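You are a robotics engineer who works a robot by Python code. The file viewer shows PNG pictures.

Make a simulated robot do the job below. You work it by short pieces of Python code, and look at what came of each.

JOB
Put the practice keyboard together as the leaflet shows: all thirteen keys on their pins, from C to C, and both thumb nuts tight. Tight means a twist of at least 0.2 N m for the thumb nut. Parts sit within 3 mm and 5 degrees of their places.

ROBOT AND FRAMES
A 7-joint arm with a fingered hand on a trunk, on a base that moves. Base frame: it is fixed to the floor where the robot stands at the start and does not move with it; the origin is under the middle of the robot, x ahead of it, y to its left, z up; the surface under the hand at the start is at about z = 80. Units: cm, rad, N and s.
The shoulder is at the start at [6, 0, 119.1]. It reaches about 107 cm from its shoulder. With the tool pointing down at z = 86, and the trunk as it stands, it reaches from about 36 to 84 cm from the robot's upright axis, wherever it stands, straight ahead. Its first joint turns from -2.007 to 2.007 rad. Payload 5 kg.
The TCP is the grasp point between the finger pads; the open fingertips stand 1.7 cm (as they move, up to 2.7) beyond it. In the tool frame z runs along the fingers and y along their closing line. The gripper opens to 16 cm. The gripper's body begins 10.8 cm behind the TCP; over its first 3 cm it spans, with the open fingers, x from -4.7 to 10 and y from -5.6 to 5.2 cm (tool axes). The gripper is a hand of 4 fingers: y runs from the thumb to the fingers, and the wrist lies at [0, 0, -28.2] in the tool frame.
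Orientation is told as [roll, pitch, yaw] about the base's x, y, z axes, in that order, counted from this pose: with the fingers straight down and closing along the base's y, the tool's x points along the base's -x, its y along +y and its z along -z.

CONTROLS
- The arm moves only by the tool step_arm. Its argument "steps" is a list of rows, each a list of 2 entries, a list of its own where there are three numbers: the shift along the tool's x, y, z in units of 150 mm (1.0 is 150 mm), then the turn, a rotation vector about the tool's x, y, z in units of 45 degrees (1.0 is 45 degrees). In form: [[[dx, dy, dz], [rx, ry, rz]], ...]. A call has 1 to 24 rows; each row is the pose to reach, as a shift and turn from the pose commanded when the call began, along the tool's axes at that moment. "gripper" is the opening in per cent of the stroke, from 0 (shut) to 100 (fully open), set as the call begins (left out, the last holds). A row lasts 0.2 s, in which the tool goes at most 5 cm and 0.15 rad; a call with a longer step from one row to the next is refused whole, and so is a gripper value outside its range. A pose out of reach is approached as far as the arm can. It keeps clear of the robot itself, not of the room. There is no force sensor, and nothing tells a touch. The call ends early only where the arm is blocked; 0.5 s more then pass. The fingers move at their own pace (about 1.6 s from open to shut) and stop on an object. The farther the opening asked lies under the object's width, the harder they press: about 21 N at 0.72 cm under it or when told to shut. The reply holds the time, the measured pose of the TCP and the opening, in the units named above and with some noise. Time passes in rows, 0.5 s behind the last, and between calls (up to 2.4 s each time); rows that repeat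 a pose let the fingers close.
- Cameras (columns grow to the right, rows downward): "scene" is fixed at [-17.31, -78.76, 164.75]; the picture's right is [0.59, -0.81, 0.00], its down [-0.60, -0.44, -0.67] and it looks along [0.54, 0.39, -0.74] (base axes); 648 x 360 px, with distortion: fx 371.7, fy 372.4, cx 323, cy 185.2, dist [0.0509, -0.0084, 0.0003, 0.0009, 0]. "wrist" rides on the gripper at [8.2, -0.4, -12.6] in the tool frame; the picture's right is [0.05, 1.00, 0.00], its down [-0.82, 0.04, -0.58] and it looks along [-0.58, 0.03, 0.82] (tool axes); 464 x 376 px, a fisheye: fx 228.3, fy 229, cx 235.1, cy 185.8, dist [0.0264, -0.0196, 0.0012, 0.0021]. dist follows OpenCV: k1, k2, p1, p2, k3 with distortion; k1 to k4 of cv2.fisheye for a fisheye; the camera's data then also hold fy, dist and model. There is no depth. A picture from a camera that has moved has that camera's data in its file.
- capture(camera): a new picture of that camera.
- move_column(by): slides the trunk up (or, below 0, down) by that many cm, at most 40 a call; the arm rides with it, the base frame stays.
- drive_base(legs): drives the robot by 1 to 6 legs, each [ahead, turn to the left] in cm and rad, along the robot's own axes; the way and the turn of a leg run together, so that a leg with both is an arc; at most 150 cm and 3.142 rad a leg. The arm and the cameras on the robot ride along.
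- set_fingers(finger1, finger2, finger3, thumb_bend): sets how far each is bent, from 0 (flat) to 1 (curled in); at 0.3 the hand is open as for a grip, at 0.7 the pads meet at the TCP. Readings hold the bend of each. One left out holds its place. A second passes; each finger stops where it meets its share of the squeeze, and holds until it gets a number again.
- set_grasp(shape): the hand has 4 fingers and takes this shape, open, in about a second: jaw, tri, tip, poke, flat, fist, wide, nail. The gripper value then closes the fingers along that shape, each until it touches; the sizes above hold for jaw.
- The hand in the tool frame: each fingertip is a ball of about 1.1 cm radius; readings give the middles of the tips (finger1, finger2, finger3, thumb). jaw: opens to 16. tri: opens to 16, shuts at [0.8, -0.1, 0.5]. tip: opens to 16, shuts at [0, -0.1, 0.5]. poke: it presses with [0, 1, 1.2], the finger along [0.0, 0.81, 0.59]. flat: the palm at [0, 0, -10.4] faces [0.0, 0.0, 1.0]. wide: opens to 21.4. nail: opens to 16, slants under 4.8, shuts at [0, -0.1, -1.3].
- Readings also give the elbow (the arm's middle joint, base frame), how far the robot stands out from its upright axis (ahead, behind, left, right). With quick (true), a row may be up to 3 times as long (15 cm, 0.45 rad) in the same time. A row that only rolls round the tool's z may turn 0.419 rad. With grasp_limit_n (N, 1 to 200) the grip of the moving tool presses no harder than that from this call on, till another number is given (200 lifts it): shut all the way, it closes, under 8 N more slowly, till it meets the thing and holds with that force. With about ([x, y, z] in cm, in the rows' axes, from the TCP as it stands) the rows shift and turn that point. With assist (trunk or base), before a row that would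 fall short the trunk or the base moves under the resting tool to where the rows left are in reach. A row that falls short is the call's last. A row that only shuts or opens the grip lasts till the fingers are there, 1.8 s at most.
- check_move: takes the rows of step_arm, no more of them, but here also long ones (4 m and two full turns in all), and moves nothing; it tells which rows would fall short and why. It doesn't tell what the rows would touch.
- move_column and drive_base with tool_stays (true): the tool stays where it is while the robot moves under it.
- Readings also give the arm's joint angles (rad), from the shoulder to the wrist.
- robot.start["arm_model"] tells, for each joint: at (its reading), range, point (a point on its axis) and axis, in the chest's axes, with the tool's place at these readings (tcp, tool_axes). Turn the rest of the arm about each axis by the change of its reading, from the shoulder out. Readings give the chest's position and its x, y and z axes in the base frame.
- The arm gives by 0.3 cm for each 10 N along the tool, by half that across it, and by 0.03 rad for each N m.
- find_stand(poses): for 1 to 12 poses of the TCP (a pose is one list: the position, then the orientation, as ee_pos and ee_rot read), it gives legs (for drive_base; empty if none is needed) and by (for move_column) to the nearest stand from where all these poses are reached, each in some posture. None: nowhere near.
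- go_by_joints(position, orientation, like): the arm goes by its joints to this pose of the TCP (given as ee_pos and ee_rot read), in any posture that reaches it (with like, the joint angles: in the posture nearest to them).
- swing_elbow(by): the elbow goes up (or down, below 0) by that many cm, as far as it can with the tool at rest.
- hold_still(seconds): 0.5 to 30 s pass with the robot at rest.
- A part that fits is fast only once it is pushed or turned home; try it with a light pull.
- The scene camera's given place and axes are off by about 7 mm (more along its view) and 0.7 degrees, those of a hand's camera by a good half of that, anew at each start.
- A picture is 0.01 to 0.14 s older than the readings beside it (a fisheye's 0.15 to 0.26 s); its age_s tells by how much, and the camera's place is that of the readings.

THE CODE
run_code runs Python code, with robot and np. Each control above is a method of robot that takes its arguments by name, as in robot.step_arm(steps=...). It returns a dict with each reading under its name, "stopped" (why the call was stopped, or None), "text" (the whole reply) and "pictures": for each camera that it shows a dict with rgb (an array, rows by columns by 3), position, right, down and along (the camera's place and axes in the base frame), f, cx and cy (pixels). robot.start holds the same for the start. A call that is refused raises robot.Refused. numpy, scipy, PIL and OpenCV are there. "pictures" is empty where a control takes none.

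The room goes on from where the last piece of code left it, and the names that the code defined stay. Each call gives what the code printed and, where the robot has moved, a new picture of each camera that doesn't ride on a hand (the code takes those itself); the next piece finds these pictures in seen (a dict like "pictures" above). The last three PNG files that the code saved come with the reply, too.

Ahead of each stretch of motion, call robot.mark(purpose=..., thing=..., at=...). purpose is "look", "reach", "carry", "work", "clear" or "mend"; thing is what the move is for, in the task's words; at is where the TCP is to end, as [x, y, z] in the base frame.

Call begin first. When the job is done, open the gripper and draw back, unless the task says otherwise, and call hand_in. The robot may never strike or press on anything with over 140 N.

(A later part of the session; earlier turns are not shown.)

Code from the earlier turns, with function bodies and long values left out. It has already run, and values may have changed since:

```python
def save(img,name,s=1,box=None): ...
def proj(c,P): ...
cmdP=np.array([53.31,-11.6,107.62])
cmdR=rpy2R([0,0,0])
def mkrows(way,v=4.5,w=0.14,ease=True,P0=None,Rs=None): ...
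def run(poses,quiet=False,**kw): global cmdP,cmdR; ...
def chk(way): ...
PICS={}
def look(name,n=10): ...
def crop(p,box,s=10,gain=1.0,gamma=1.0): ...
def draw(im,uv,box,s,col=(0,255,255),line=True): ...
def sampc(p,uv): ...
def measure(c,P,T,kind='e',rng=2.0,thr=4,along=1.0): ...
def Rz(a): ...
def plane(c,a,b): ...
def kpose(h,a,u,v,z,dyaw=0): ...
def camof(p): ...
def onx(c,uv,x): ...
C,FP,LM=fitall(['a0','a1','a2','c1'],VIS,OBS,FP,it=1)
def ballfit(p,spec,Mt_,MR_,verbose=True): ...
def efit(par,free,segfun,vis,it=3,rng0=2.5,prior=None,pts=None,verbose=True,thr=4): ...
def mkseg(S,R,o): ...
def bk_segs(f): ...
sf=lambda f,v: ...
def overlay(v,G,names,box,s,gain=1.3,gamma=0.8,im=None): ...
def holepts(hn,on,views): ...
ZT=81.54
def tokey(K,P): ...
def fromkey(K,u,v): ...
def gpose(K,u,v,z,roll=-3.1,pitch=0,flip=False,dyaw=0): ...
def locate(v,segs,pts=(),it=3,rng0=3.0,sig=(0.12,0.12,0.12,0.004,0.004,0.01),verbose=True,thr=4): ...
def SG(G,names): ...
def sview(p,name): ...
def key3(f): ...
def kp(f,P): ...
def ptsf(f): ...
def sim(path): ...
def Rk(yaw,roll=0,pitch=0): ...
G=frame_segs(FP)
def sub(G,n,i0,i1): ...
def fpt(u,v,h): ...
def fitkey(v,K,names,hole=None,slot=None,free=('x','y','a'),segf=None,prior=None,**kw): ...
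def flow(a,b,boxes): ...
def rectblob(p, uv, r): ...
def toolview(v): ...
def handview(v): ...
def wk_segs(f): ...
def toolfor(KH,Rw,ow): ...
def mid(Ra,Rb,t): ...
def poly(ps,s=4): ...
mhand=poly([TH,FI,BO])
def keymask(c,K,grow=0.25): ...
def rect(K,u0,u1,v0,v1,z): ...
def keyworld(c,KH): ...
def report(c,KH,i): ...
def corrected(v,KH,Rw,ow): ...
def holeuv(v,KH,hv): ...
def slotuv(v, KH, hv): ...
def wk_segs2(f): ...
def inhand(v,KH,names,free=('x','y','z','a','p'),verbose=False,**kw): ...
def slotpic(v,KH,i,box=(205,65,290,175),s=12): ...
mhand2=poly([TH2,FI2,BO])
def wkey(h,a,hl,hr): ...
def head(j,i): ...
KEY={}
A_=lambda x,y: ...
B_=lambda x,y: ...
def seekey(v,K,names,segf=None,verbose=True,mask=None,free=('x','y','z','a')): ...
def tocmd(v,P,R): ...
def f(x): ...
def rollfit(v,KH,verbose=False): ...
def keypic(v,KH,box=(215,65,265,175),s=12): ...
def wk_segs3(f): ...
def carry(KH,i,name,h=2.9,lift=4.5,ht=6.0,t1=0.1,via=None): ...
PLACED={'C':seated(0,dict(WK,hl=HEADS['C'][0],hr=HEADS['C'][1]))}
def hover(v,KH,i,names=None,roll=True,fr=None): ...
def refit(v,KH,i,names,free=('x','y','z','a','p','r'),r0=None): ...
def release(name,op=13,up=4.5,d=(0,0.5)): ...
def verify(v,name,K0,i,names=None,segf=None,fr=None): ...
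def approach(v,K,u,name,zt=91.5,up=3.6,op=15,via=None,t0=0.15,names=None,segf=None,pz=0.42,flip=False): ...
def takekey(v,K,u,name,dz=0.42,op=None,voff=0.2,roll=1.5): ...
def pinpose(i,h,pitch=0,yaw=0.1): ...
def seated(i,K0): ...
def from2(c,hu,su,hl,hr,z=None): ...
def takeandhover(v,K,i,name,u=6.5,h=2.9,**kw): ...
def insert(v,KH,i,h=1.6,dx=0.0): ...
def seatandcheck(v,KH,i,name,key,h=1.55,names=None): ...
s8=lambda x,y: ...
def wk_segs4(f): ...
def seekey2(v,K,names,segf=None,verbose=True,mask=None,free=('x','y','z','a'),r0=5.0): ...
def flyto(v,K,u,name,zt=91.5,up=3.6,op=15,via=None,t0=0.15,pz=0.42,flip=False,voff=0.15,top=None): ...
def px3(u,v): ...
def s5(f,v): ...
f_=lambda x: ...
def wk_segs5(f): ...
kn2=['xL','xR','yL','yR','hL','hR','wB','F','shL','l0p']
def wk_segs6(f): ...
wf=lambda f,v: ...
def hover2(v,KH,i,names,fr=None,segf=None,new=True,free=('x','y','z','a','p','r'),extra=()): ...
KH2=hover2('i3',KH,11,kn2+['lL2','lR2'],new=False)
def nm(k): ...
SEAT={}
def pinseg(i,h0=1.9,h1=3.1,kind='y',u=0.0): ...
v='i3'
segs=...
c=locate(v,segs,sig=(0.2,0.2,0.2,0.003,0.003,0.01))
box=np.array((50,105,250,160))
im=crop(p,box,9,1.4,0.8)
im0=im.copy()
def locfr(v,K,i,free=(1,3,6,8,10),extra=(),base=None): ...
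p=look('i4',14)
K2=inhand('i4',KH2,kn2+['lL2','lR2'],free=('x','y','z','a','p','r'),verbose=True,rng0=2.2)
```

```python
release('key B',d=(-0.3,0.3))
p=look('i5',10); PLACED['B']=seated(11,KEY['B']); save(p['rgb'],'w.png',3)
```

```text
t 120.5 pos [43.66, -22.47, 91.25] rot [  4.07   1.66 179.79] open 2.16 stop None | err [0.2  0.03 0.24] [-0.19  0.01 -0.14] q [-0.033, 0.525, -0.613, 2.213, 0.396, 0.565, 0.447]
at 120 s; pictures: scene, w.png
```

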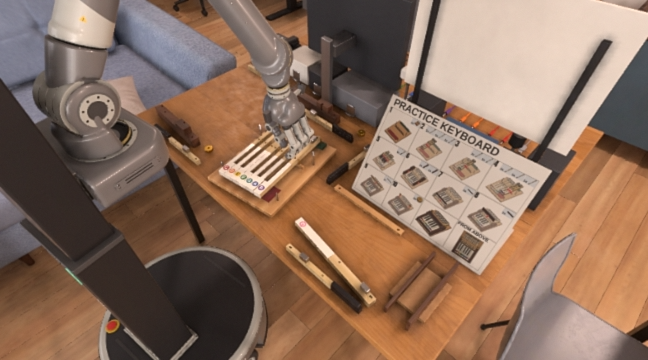

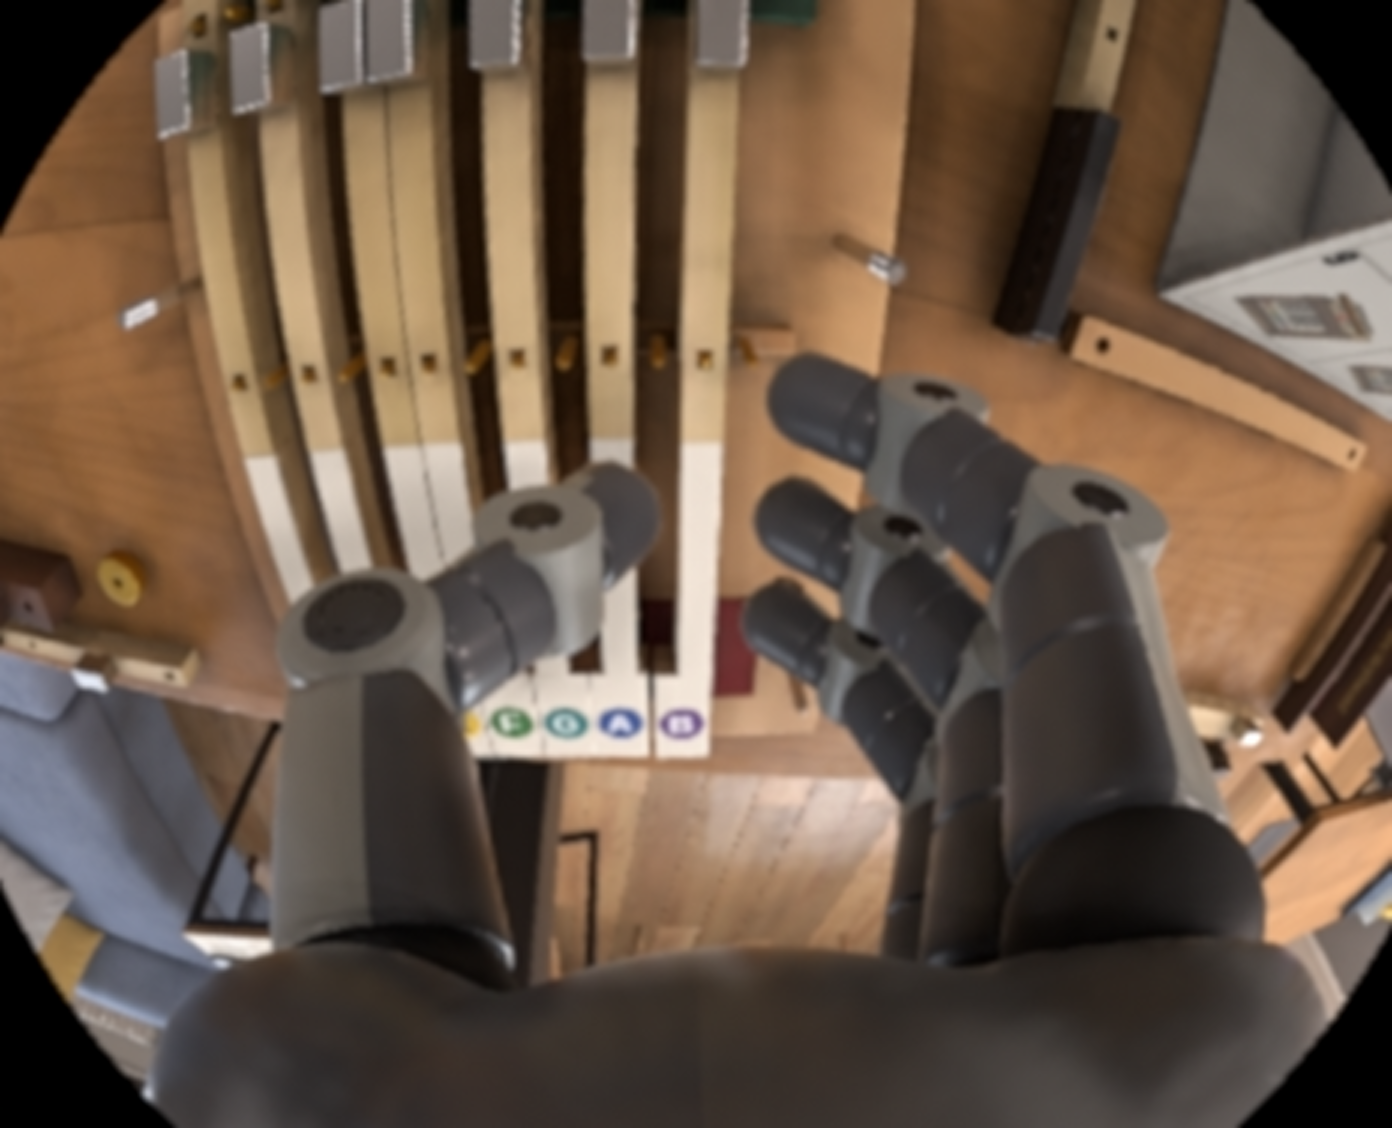

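```python
v='i5'; p=PICS[v]; p['mask']=mhand2
segs=SG(G,['bR','dR','sR'])+[sub(G,'bF',0,4),sub(G,'rF',0,3),sub(G,'rB',0,3),sub(G,'sL',3,6),sub(G,'rR',0,6)]+[pinseg(1,2.6),pinseg(3,2.4),pinseg(6,2.0),pinseg(8),pinseg(10),pinseg(12,1.5,2.6)]
c=locate(v,segs,sig=(0.2,0.2,0.2,0.003,0.003,0.01))
for k in ('G','A','B'):
    K0=dict(PLACED[k]); K0['l0']=8.39; K0['z']+=0.15; K0['x']+=0.05
    Kf=fitkey(v,K0,['tL','tR','xL','wL','wR','wB','F','l0p']+(['hR','hL'] if k=='B' else []),free=('x','y','z','a','p'),prior=dict(p=0.005,z=0.1),verbose=(k=='B'))
    print(k,np.round([Kf[a]-PLACED[k][a] for a in 'xyz'],3),np.round(np.degrees([Kf['a']-K0['a'],Kf['p']]),2))
SEAT['B']=Kf
P,R=gpose(KEY['C2'],-1.5,-0.35,ZT+0.42,roll=0.5,dyaw=-0.7)
chk([((P+cmdP)/2+[0,0,5],mid(cmdR,R,0.5)),(P+[0,0,6],R),(P,R)])
flyto('j1',KEY['C2'],-1.5,'high C key',op=20,voff=-0.35)
pk3=['xL','xR','yL','yR','hL','hR','wB','F']
K=dict(KEY['C2']); K['l0']=8.39
K=seekey2('j1',K,pk3)
save(overlay('j1',wf(K,0),pk3+['l0p','lL2','lR2'],(150,0,400,330),4),'k.png')
```

```text
bR -0.10/0.29(10) dR - sR -0.51/0.14(6) bF -0.30/0.49(4) rF 0.25/0.20(2) rB -0.44/0.00(1) sL -0.39/0.35(2) rR -0.37/0.10(2) P1 0.01/0.03(5) P3 -0.01/0.02(5) P6 -0.09/0.05(5) P8 -0.20/0.05(5) P10 0.07/0.05(5) P12 0.26/0.03(5)
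i5 true-cmd [-0.003  0.26   0.169] [-0.05 -0.03 -0.07] true-read [-0.133  0.265 -0.047] [ 0.14 -0.04  0.07] sd [0.02  0.03  0.053] [0.22 0.11 0.08]
G [-0.006  0.111 -0.063] [0.2  0.44]
A [-0.021  0.054 -0.001] [-0.01  0.08]
i5  tL 0.16/0.28(12) tR -0.13/0.16(12) xL 0.07/0.13(8) wL 0.27/0.31(10) wR -0.12/0.18(10) wB -0.36/0.13(3) F 0.09/0.09(4) l0p 0.10/0.12(5) hR 0.07/0.15(5) hL -0.30/0.12(5)
{'x': (45.255, 0.011), 'y': (-22.715, 0.006), 'z': (84.369, 0.059), 'a': (0.019, 0.001), 'p': (0.006, 0.004)}
B [-0.089  0.012 -0.048] [0.48 0.34]
every row is in reach
fingertips at the last pose, as now bent (base frame): [[21.9, -54.1, 81.5], [22.8, -51.2, 81.5], [23.7, -48.3, 81.5], [27.0, -52.5, 81.7]]
t 124.1 pos [24.8, -51.99, 85.67] rot [-0.29 -0.23 72.94] open 3.22 stop None | err [-0.04 -0.15  0.11] [ 0.28  0.14 -0.11] q [0.562, 1.033, -0.904, 1.773, 0.766, 1.054, 1.196]
j1  xL -0.12/0.09(8) xR 0.16/0.10(8) yL 0.02/0.04(8) yR 0.02/0.16(8) hL -0.18/0.06(5) hR 0.17/0.13(5) wB 0.08/0.53(3) F 0.20/0.04(4)
{'x': (24.684, 0.007), 'y': (-53.526, 0.021), 'z': (81.566, 0.036), 'a': (-1.855, 0.001)}
moved by [-0.07 -0.14  0.03] -0.05
at 124 s; pictures: scene, w.png, k.png
```

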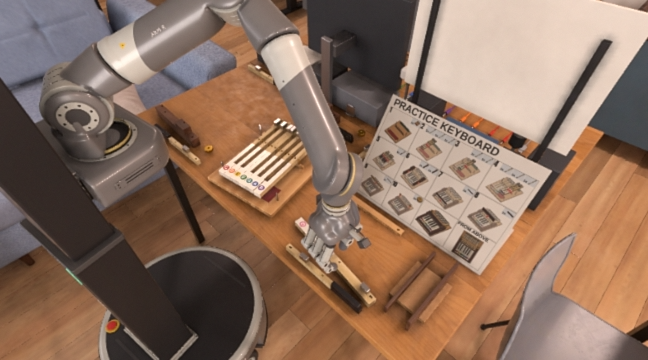

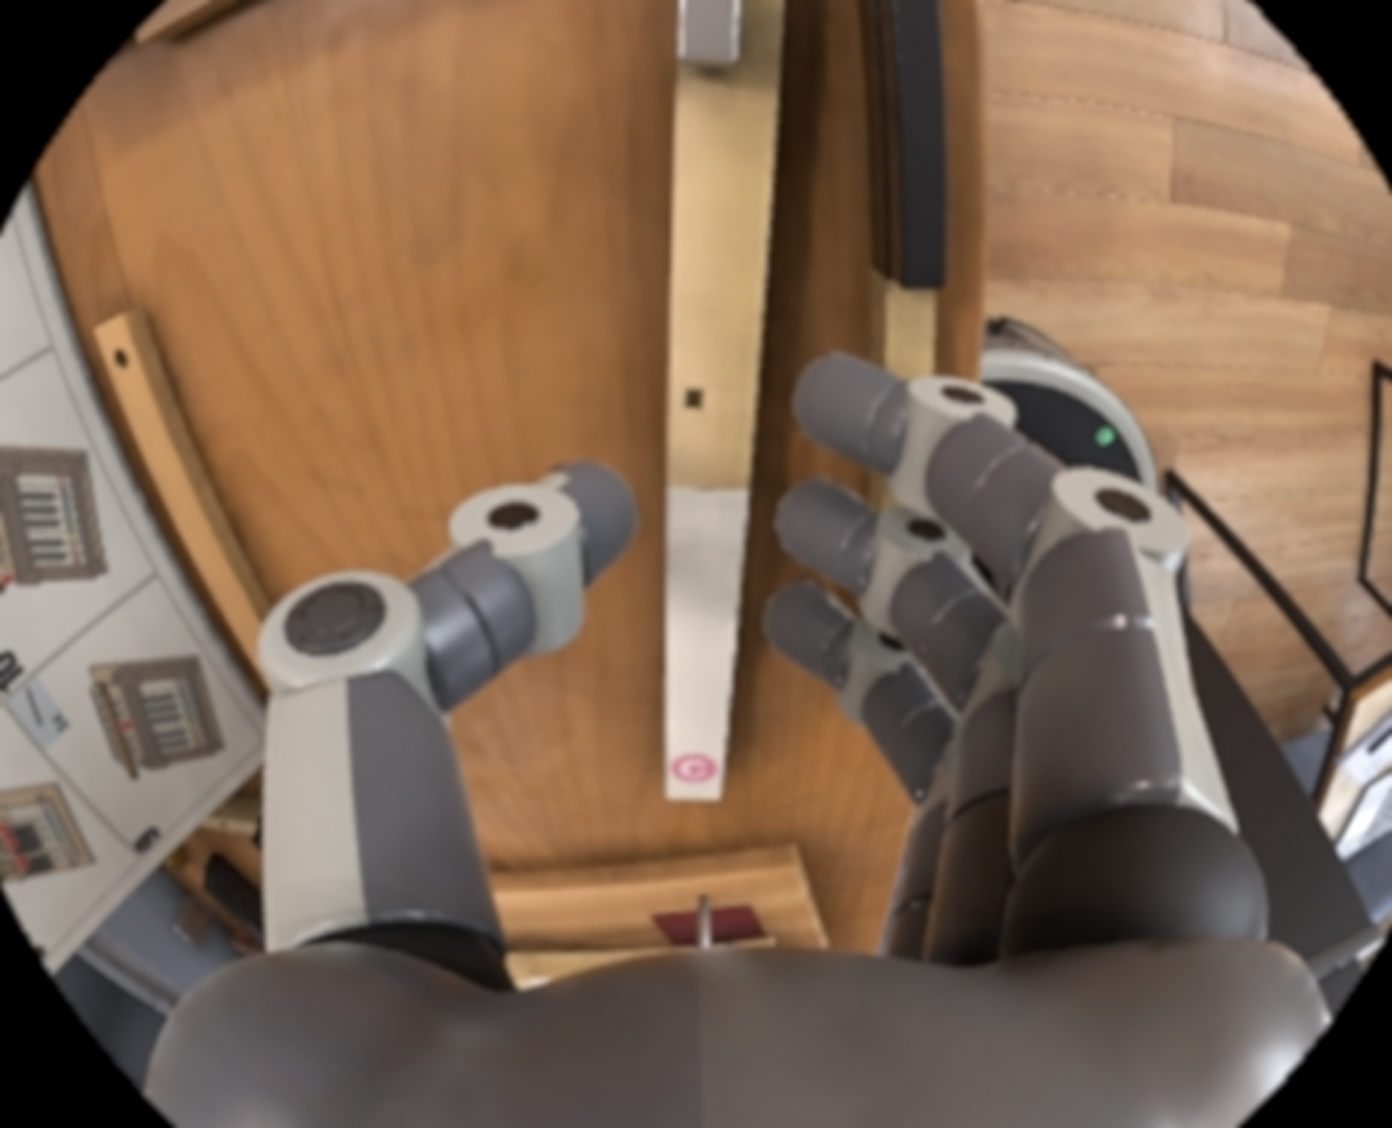

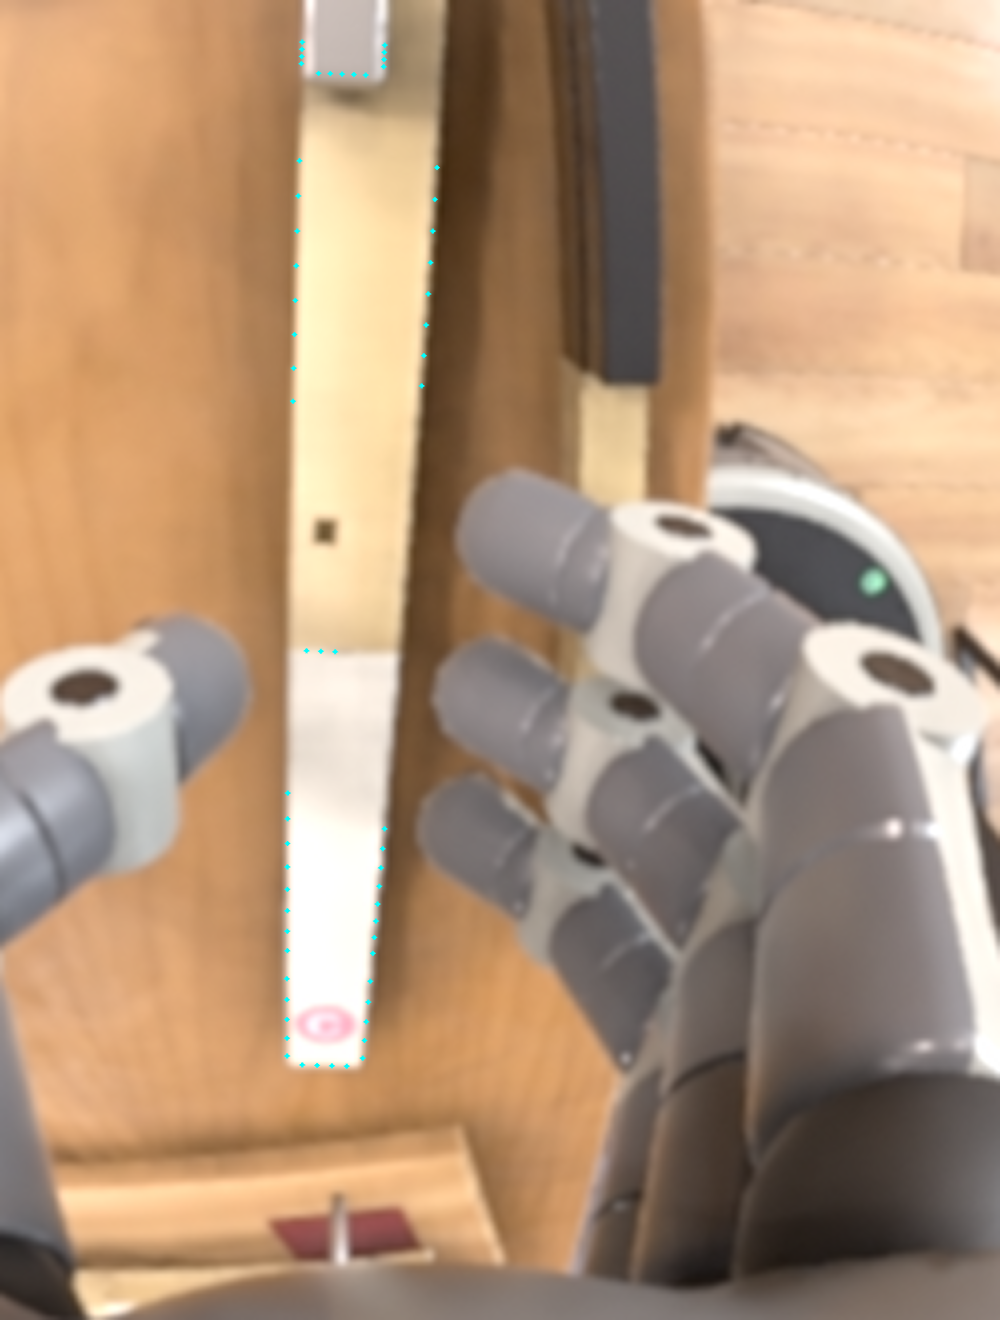

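```python
hu=rectblob(PICS['j1'],proj(C['j1'],kp(K,[0,0,0])),(5,4.5))[0]
K['l0']=8.25
Kx=fitkey('j1',K,pk3+['l0p'],hu,None,free=('x','y','z','a','l0'),prior=dict(z=0.04)); K=Kx
KH=takekey('j1',K,-1.8,'high C key',voff=-0.3); KH['y']=0.33
p=look('j2',8)
kn3=['xL','xR','yL','yR','hL','hR','wB','F','l0p']
KH=inhand('j2',KH,kn3,free=('x','y','z','a','p'),rng0=3.5,it=4,verbose=True)
save(overlay('j2h',wf(KH,0),kn3+['lL2','lR2'],(150,0,400,330),4),'k.png')
```

```text
j1  xL -0.12/0.09(8) xR 0.16/0.10(8) yL 0.02/0.04(8) yR 0.02/0.16(8) hL -0.18/0.06(5) hR 0.17/0.13(5) wB 0.08/0.53(3) F 0.20/0.04(4) l0p 0.04/0.68(5)
{'x': (24.683, 0.007), 'y': (-53.526, 0.017), 'z': (81.567, 0.027), 'a': (-1.855, 0.001), 'l0': (8.236, 0.026)}
t 126.4 pos [24.76, -51.57, 81.97] rot [-1.66  0.29 72.88] open 1.91 stop None | err [-0.12  0.04 -0.04] [-0.04  0.07 -0.23] q [0.592, 1.072, -0.848, 1.791, 0.876, 0.972, 1.15]
[0.66, 0.66, 0.65, 0.65] [[3.0, 1.94, 0.55], [-0.04, 1.89, 0.53], [-2.93, 2.05, 0.64], [0.06, -2.17, 0.4]]
j2h  xL 0.17/0.08(8) xR -0.19/0.08(8) yL -0.02/0.08(8) yR 0.01/0.12(8) hL -0.18/0.09(5) hR 0.16/0.12(5) wB -0.02/0.11(3) F 0.13/0.38(4) l0p 0.46/0.76(5)
{'x': (1.875, 0.017), 'y': (0.464, 0.004), 'z': (-0.608, 0.029), 'a': (0.011, 0.001), 'p': (0.015, 0.002)}
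in hand {'x': 1.875, 'y': 0.464, 'z': -0.608} [2.5  0.87 0.66]
at 126 s; pictures: scene, k.png
```

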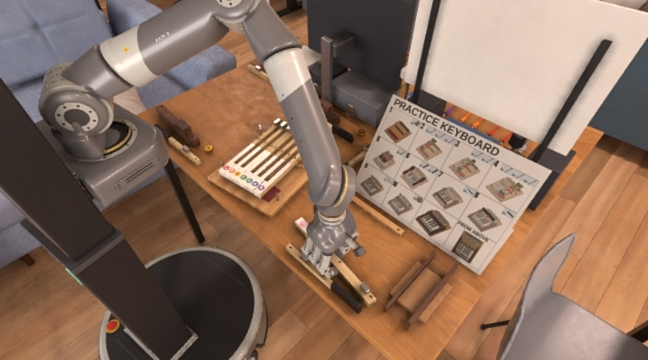

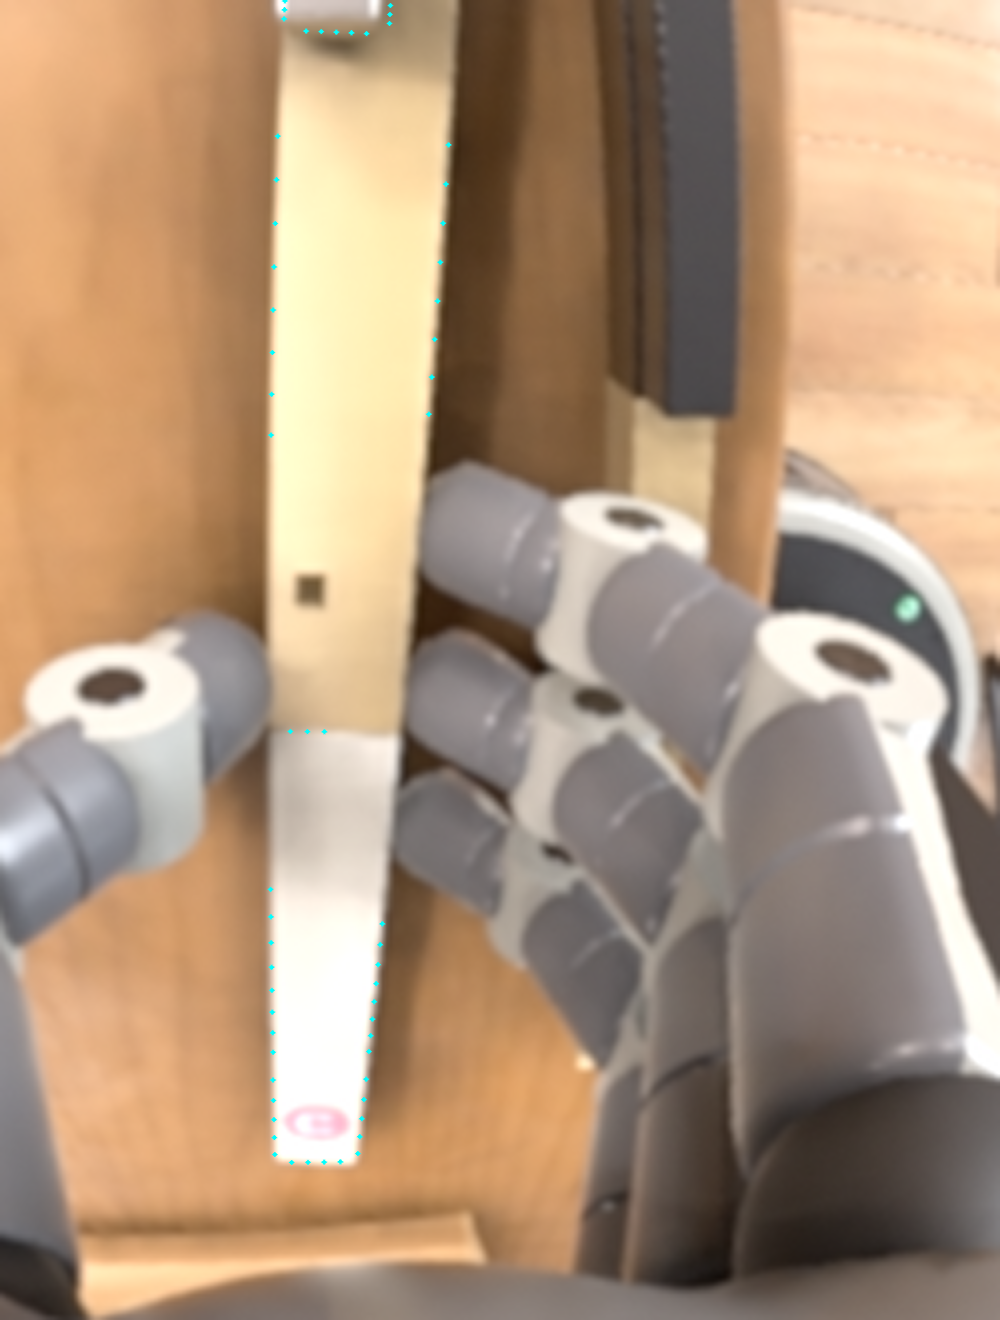

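```python
KH.update(l0=8.39,r=np.radians(1.5))
KH=inhand('j2',KH,['xL','xR','yL','yR','hL','hR','wB','F'],free=('x','y','z','a','p'),rng0=2,verbose=True)
save(overlay('j2h',wf(KH,0),['l0p','lL2','lR2','xL','xR'],(210,0,280,50),14),'k.png')
KHg=dict(KH); KH['p']+=0.02; KH['r']=np.radians(2.0)
P,R=toolfor(KH,*pinpose(12,3.4)); print(P)
# clearance of the key's back end to the leaflet on the planned way
zt=P[2]-3.4+6.2; d=P-cmdP; d[2]=0; d/=np.linalg.norm(d)
way=[(cmdP+[0,0,4.5],None),(np.r_[(cmdP+1.5*d)[:2],zt],mid(cmdR,R,0.1)),(np.r_[(P-0.5*d)[:2],zt],mid(cmdR,R,0.98))]
for p_,R_ in mkrows(way,v=4,w=0.135): print(np.round(p_,1),np.round(p_+R_@[14.7,0,1],1),np.round(p_+R_@[-15.7,0,1],1))
```

```text
j2h  xL 0.03/0.09(8) xR -0.03/0.08(8) yL -0.09/0.08(8) yR 0.08/0.12(8) hL -0.23/0.09(5) hR 0.22/0.12(5) wB 0.19/0.15(3) F 0.04/0.31(4)
{'x': (1.937, 0.024), 'y': (0.468, 0.004), 'z': (-0.539, 0.038), 'a': (0.011, 0.0), 'p': (0.013, 0.002)}
in hand {'x': 1.937, 'y': 0.468, 'z': -0.539} [1.5  0.77 0.66]
[ 43.40563938 -24.55395922  88.3056887 ]
[ 24.9 -51.6  84. ] [ 20.6 -65.7  83. ] [ 29.5 -36.6  82.9]
[ 25.1 -51.3  87.6] [ 21.5 -65.6  86.7] [ 29.  -36.1  86.6]
[ 25.7 -50.4  90.9] [ 24.  -65.   90.1] [ 27.5 -34.9  89.7]
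[ 27.  -48.5  91.1] [ 27.3 -63.2  90.4] [ 26.8 -32.8  89.8]
[ 28.4 -46.4  91.1] [ 30.6 -61.   90.4] [ 26.2 -30.9  89.8]
[ 29.8 -44.4  91.1] [ 33.9 -58.5  90.5] [ 25.5 -29.3  89.7]
[ 31.2 -42.3  91.1] [ 37.1 -55.8  90.5] [ 25.  -28.   89.6]
[ 32.6 -40.3  91.1] [ 40.3 -52.9  90.6] [ 24.5 -26.9  89.6]
[ 34.  -38.2  91.1] [ 43.3 -49.7  90.6] [ 24.2 -26.   89.5]
[ 35.4 -36.2  91.1] [ 46.1 -46.4  90.7] [ 24.1 -25.4  89.5]
[ 36.8 -34.2  91.1] [ 48.7 -42.8  90.7] [ 24.2 -24.9  89.5]
[ 38.2 -32.1  91.1] [ 51.2 -39.2  90.7] [ 24.5 -24.7  89.5]
[ 39.6 -30.1  91.1] [ 53.4 -35.4  90.7] [ 25.  -24.5  89.5]
[ 41.  -28.   91.1] [ 55.3 -31.5  90.7] [ 25.8 -24.4  89.5]
[ 42.4 -26.   91.1] [ 57.1 -27.5  90.6] [ 26.8 -24.4  89.5]
[ 43.1 -25.   91.1] [ 57.8 -25.5  90.6] [ 27.5 -24.4  89.6]
at 126 s; pictures: k.png
```

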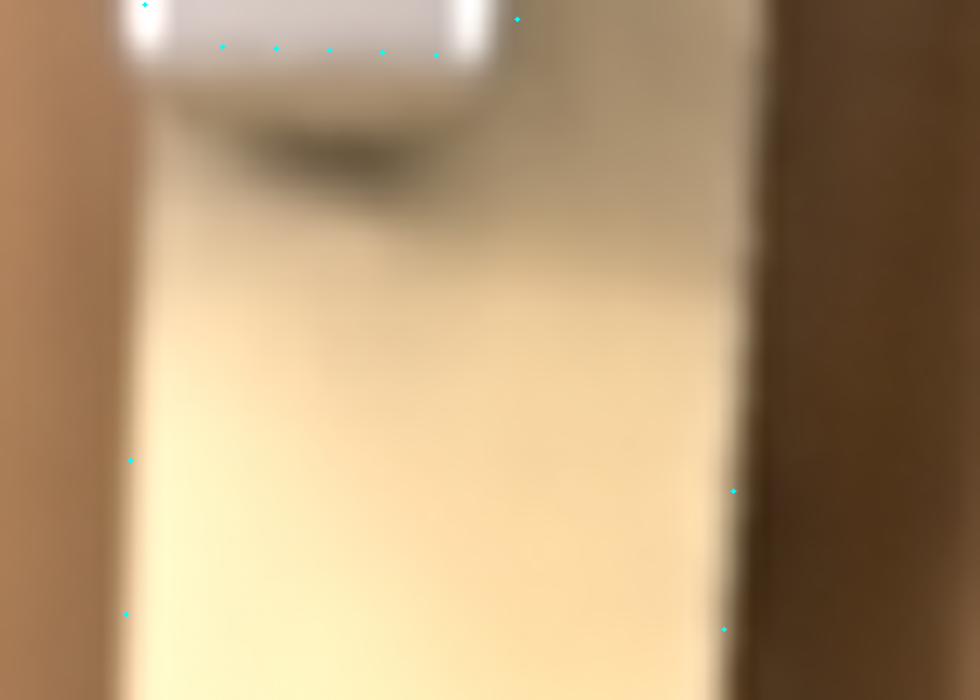

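```python
KH['r']=np.radians(0.0); KH['x']-=0.04; KH['z']-=0.04
r=carry(KH,12,'high C key',h=3.4,ht=6.2)
p=look('j3',14); save(p['rgb'],'w.png',3)
def wk_segs7(f):
    return wk_segs6(f)+[('lL3',(f['l0']+.02,f['lw']/2,f['lh']),(f['l0']+.12,f['lw']/2,f['lh']),'e',3),('lR3',(f['l0']+.02,-f['lw']/2,f['lh']),(f['l0']+.12,-f['lw']/2,f['lh']),'e',3)]
wf=lambda f,v: mkseg(wk_segs7(f),*key3(f))
kn3=['xL','xR','yL','yR','hL','hR','wB','F']
KH=inhand('j3',KH,kn3,free=('x','y','z','a','p'),rng0=3.5,verbose=True,it=4)
save(overlay('j3h',wf(KH,0),['l0p','lL3','lR3','xL','xR'],(210,0,280,50),14),'k.png')
```

```text
t 130.7 pos [43.46, -24.82, 88.4] rot [  0.     1.89 179.91] open 1.85 stop None | err [ 0.12 -0.03 -0.01] [-0.02  0.02 -0.15] q [0.155, 0.604, -0.504, 2.149, 0.49, 0.592, 0.271]
j3h  xL -0.16/0.24(8) xR 0.03/0.10(8) yL 0.16/0.21(8) yR 0.02/0.12(8) hL -0.36/0.06(5) hR 0.11/0.12(5) wB 0.42/0.10(3) F -0.01/0.03(4)
{'x': (1.703, 0.043), 'y': (0.317, 0.004), 'z': (-0.734, 0.043), 'a': (0.0, 0.001), 'p': (0.026, 0.002)}
in hand {'x': 1.703, 'y': 0.317, 'z': -0.734} [0.   1.47 0.02]
at 131 s; pictures: scene, w.png, k.png
```

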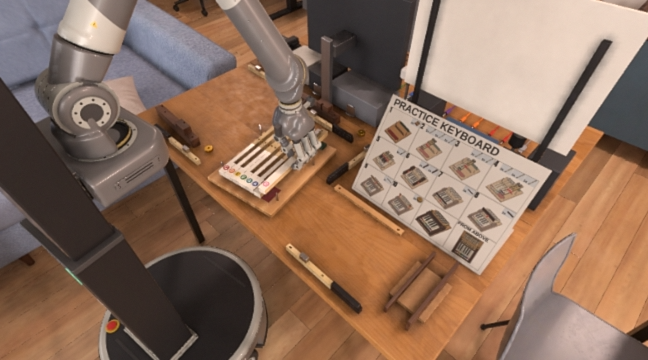

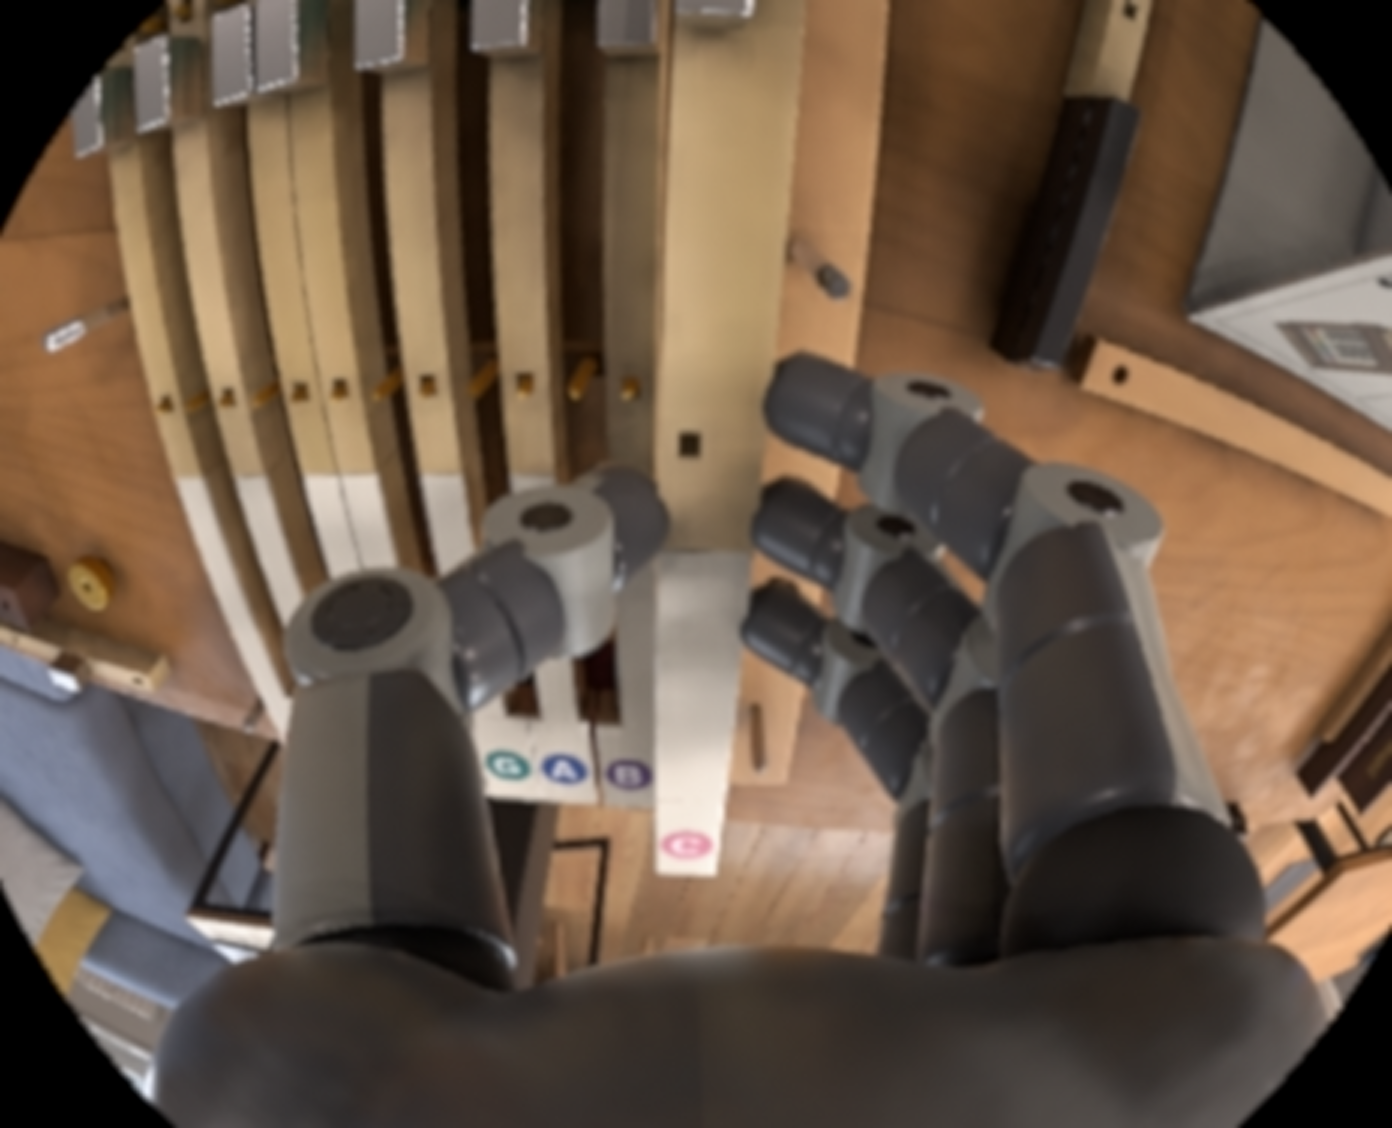

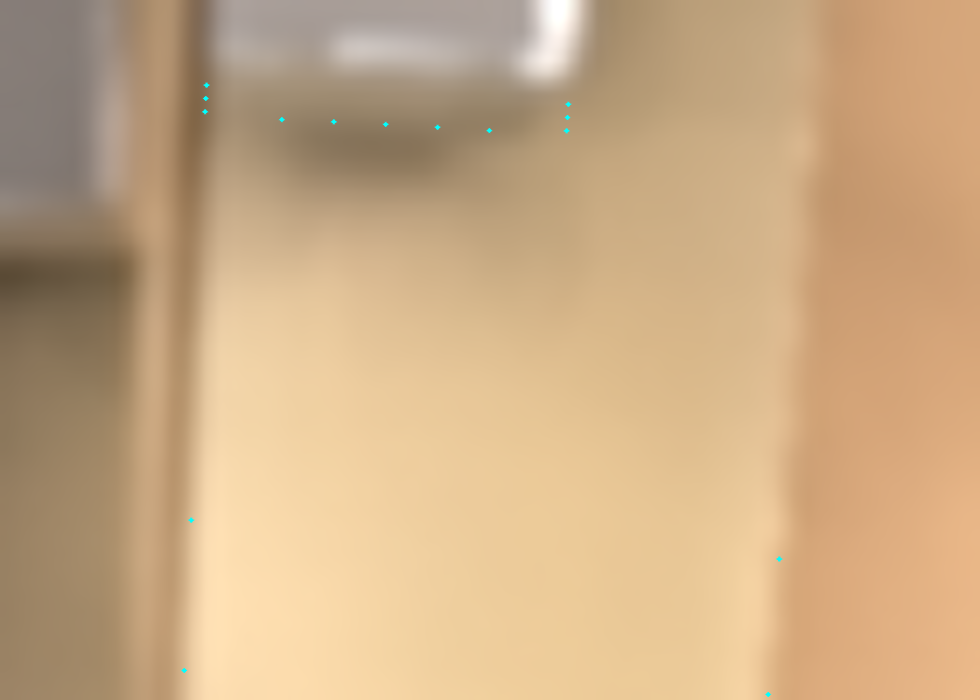

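```python
KH.update(x=1.87,z=-0.54,r=0.02); kn3=['xL','xR','yL','yR','hL','hR','wB','F','l0p','lL3','lR3']
KH2=inhand('j3',KH,kn3,free=('x','y','z','a','p','r'),rng0=1.8,verbose=True)
v='j3'; p=PICS[v]; p['mask']=mhand|keymask(C[v+'h'],KH2,0.15)
SB=wf(SEAT['B'],0)
segs=SG(G,['bR','dR','sR'])+[sub(G,'sL',3,6),('bF',np.array([fpt(FP['uF'],a,0) for a in (-10.2,-11.6,-12.2)]),np.tile(Rz(FP['a'])[:,1],(3,1)),'e')]+[pinseg(1,2.7),pinseg(3,2.6),pinseg(6,2.3),pinseg(8,2.0),pinseg(10)]
for k in ('G','A','B'):
    Gk=wf(dict(PLACED[k],l0=8.39) if k!='B' else SEAT['B'],0); segs+=[(k+'F',)+Gk['F']]
c=locate(v,segs,sig=(0.2,0.2,0.2,0.003,0.003,0.01)); report(c,KH2,12)
for n in ('xL','tL','yL','hL','shL'):
    uv,nr,ok,off,st=measure(c,*SB[n]); print(n,np.round(off[ok].mean(),2))
box=np.array((40,105,250,160)); im=crop(p,box,9,1.4,0.8); im0=im.copy()
for i in range(13): draw(im,proj(c,[fpt(0,FP['v0']-i*FP['pitch'],h) for h in (1.1,3.45)]),box,9,(0,255,255))
save(np.vstack([im,im0]),'k.png')
save(overlay('j3h',wf(KH2,0),['l0p','lL3','lR3','xL','xR'],(210,0,280,50),14),'w.png')
```

```text
j3h  xL -0.30/0.22(8) xR 0.14/0.17(8) yL 0.06/0.21(8) yR 0.07/0.11(8) hL -0.45/0.06(5) hR 0.18/0.11(5) wB - F 0.01/0.05(4) l0p -0.10/0.34(5) lL3 -0.29/0.03(2) lR3 0.31/0.15(3)
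{'x': (1.887, 0.012), 'y': (0.322, 0.004), 'z': (-0.662, 0.042), 'a': (0.0, 0.001), 'p': (0.027, 0.003), 'r': (0.006, 0.006)}
in hand {'x': 1.887, 'y': 0.322, 'z': -0.662} [0.34 1.56 0.02]
 bR -0.12/0.09(11) dR 0.05/0.51(4) sR -0.49/0.23(3) sL -1.09/0.00(1) bF -0.08/0.01(2) P1 0.07/0.01(5) P3 -0.08/0.07(5) P6 -0.00/0.04(5) P8 -0.07/0.05(5) P10 0.02/0.09(5) GF 0.41/0.05(2) AF 0.07/0.12(4) BF -0.84/0.07(3)
j3 true-cmd [ 0.074  0.15  -0.168] [ 0.09  0.26 -0.27] true-read [ 0.008  0.179 -0.152] [ 0.11  0.23 -0.12] sd [0.02  0.019 0.047] [0.16 0.17 0.06]
hole-pin [-0.034 -0.22   3.221] slot-pin [-0.035 -0.385  3.241] rpy [ 0.45 -0.1  -0.81]
xL 0.88
tL 0.64
yL -0.18
code86:10: RuntimeWarning: Mean of empty slice.
  uv,nr,ok,off,st=measure(c,*SB[n]); print(n,np.round(off[ok].mean(),2))
numpy/_core/_methods.py:144: RuntimeWarning: invalid value encountered in scalar divide
  ret = ret.dtype.type(ret / rcount)
hL nan
shL 0.83
at 131 s; pictures: k.png, w.png
```

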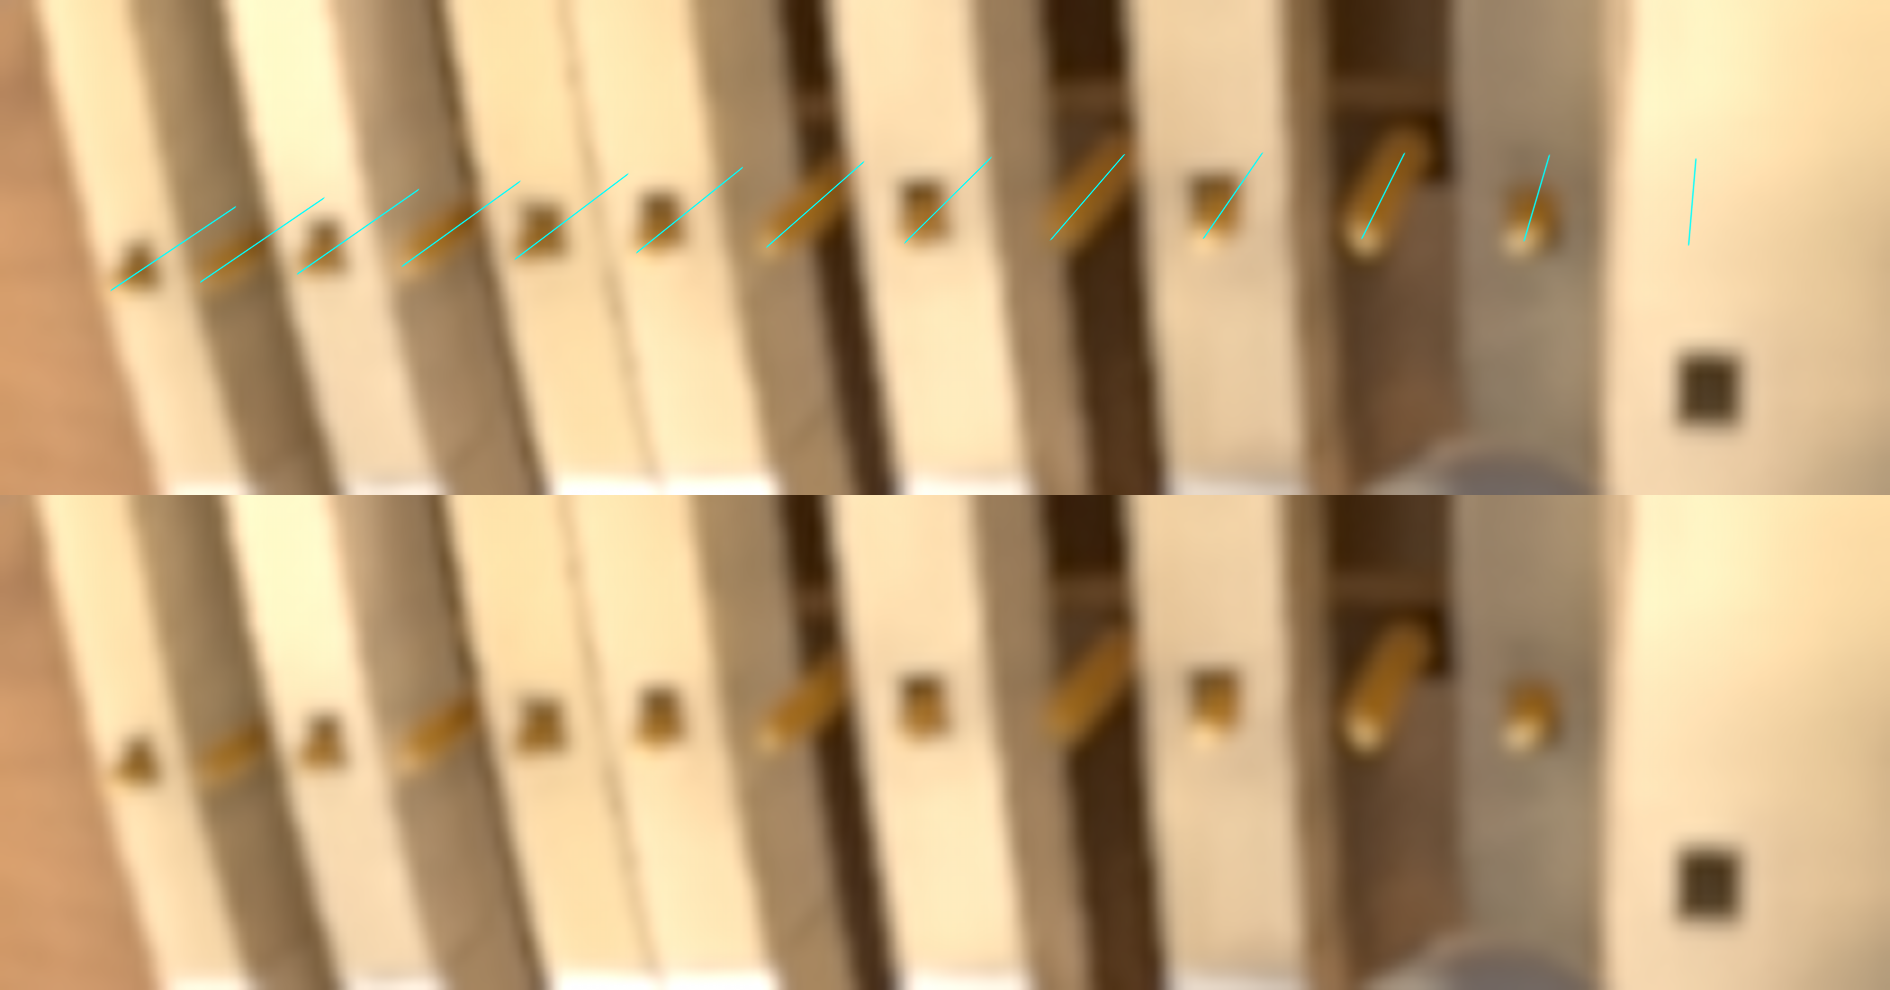

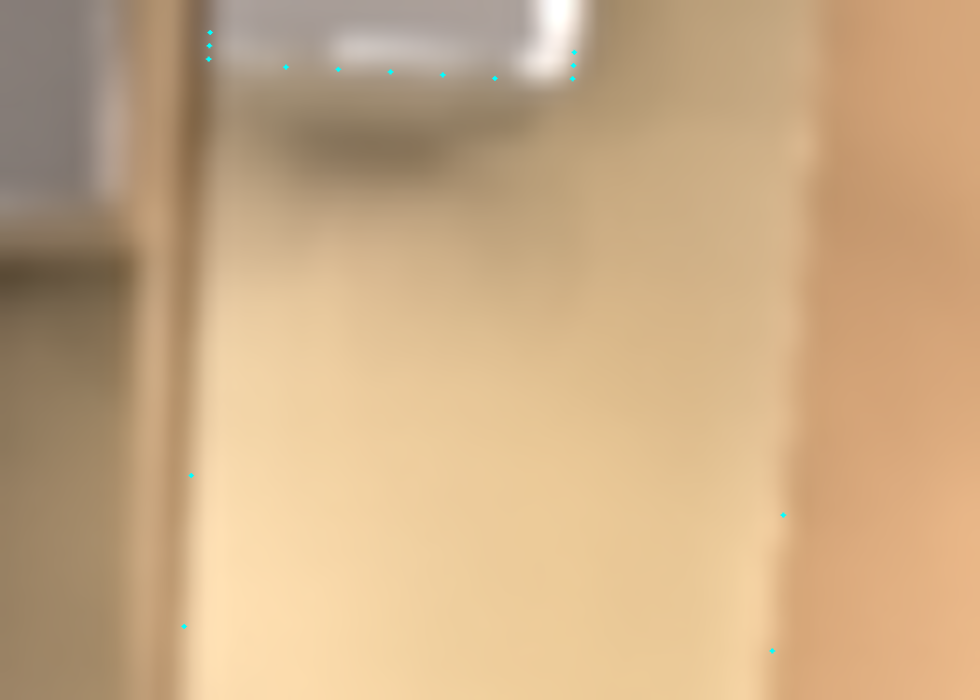

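```python
def pp(i,h,yaw=0.1,dv=0.0,du=0.0,pitch=0):
    Rw,ow=pinpose(i,h,pitch,yaw); return Rw,ow+Rz(FP['a'])@[du,dv,0]
run([corrected('j3',KH2,*pp(12,x,0.35,-0.02)) for x in (3.0,2.7)])
def locC2(v,K):
    p=PICS[v]; p['mask']=mhand|keymask(C[v+'h'],K,0.15)
    segs=SG(G,['bR','dR','sR'])+[sub(G,'sL',3,6),('bF',np.array([fpt(FP['uF'],a,0) for a in (-10.2,-11.6,-12.2)]),np.tile(Rz(FP['a'])[:,1],(3,1)),'e')]+[pinseg(1,2.7),pinseg(3,2.6),pinseg(6,2.3),pinseg(8,2.0),pinseg(10)]
    for k in ('G','A'): segs+=[(k+'F',)+wf(PLACED[k],0)['F']]
    c=locate(v,segs,sig=(0.2,0.2,0.2,0.003,0.003,0.01)); return report(c,K,12)
p=look('j4',14)
K2=inhand('j4',KH2,kn3,free=('x','y','z','a','p','r'),rng0=1.8,verbose=True)
a,b=locC2('j4',K2); save(p['rgb'],'w.png',3)
```

```text
t 131.6 pos [43.5, -24.7, 88.03] rot [   0.34    1.66 -178.71] open 1.85 stop None | err [ 0.11 -0.08  0.13] [0.08 0.16 0.07] q [0.154, 0.611, -0.496, 2.15, 0.492, 0.572, 0.262]
j4h  xL -0.00/0.14(8) xR 0.03/0.15(8) yL -0.04/0.24(8) yR 0.10/0.14(8) hL -0.47/0.24(5) hR 0.17/0.09(5) wB - F 0.03/0.04(4) l0p 0.00/0.40(5) lL3 -0.93/0.03(2) lR3 0.32/0.15(3)
{'x': (1.88, 0.008), 'y': (0.332, 0.004), 'z': (-0.602, 0.023), 'a': (0.001, 0.001), 'p': (0.024, 0.002), 'r': (0.013, 0.007)}
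in hand {'x': 1.88, 'y': 0.332, 'z': -0.602} [0.76 1.36 0.06]
 bR -0.13/0.16(10) dR 0.45/0.46(3) sR -0.81/0.10(4) sL -1.13/0.00(1) bF -0.48/0.05(2) P1 0.05/0.02(5) P3 -0.19/0.04(5) P6 -0.13/0.05(5) P8 0.05/0.07(5) P10 0.09/0.12(5) GF 0.41/0.00(1) AF -0.01/0.11(4)
j4 true-cmd [ 0.09   0.081 -0.087] [ 0.14  0.27 -0.11] true-read [ 0.031  0.103 -0.219] [ 0.05  0.11 -0.18] sd [0.021 0.019 0.041] [0.16 0.15 0.07]
hole-pin [ 0.012 -0.067  2.84 ] slot-pin [0.011 0.046 2.878] rpy [ 0.47 -0.18  0.55]
at 132 s; pictures: scene, w.png
```

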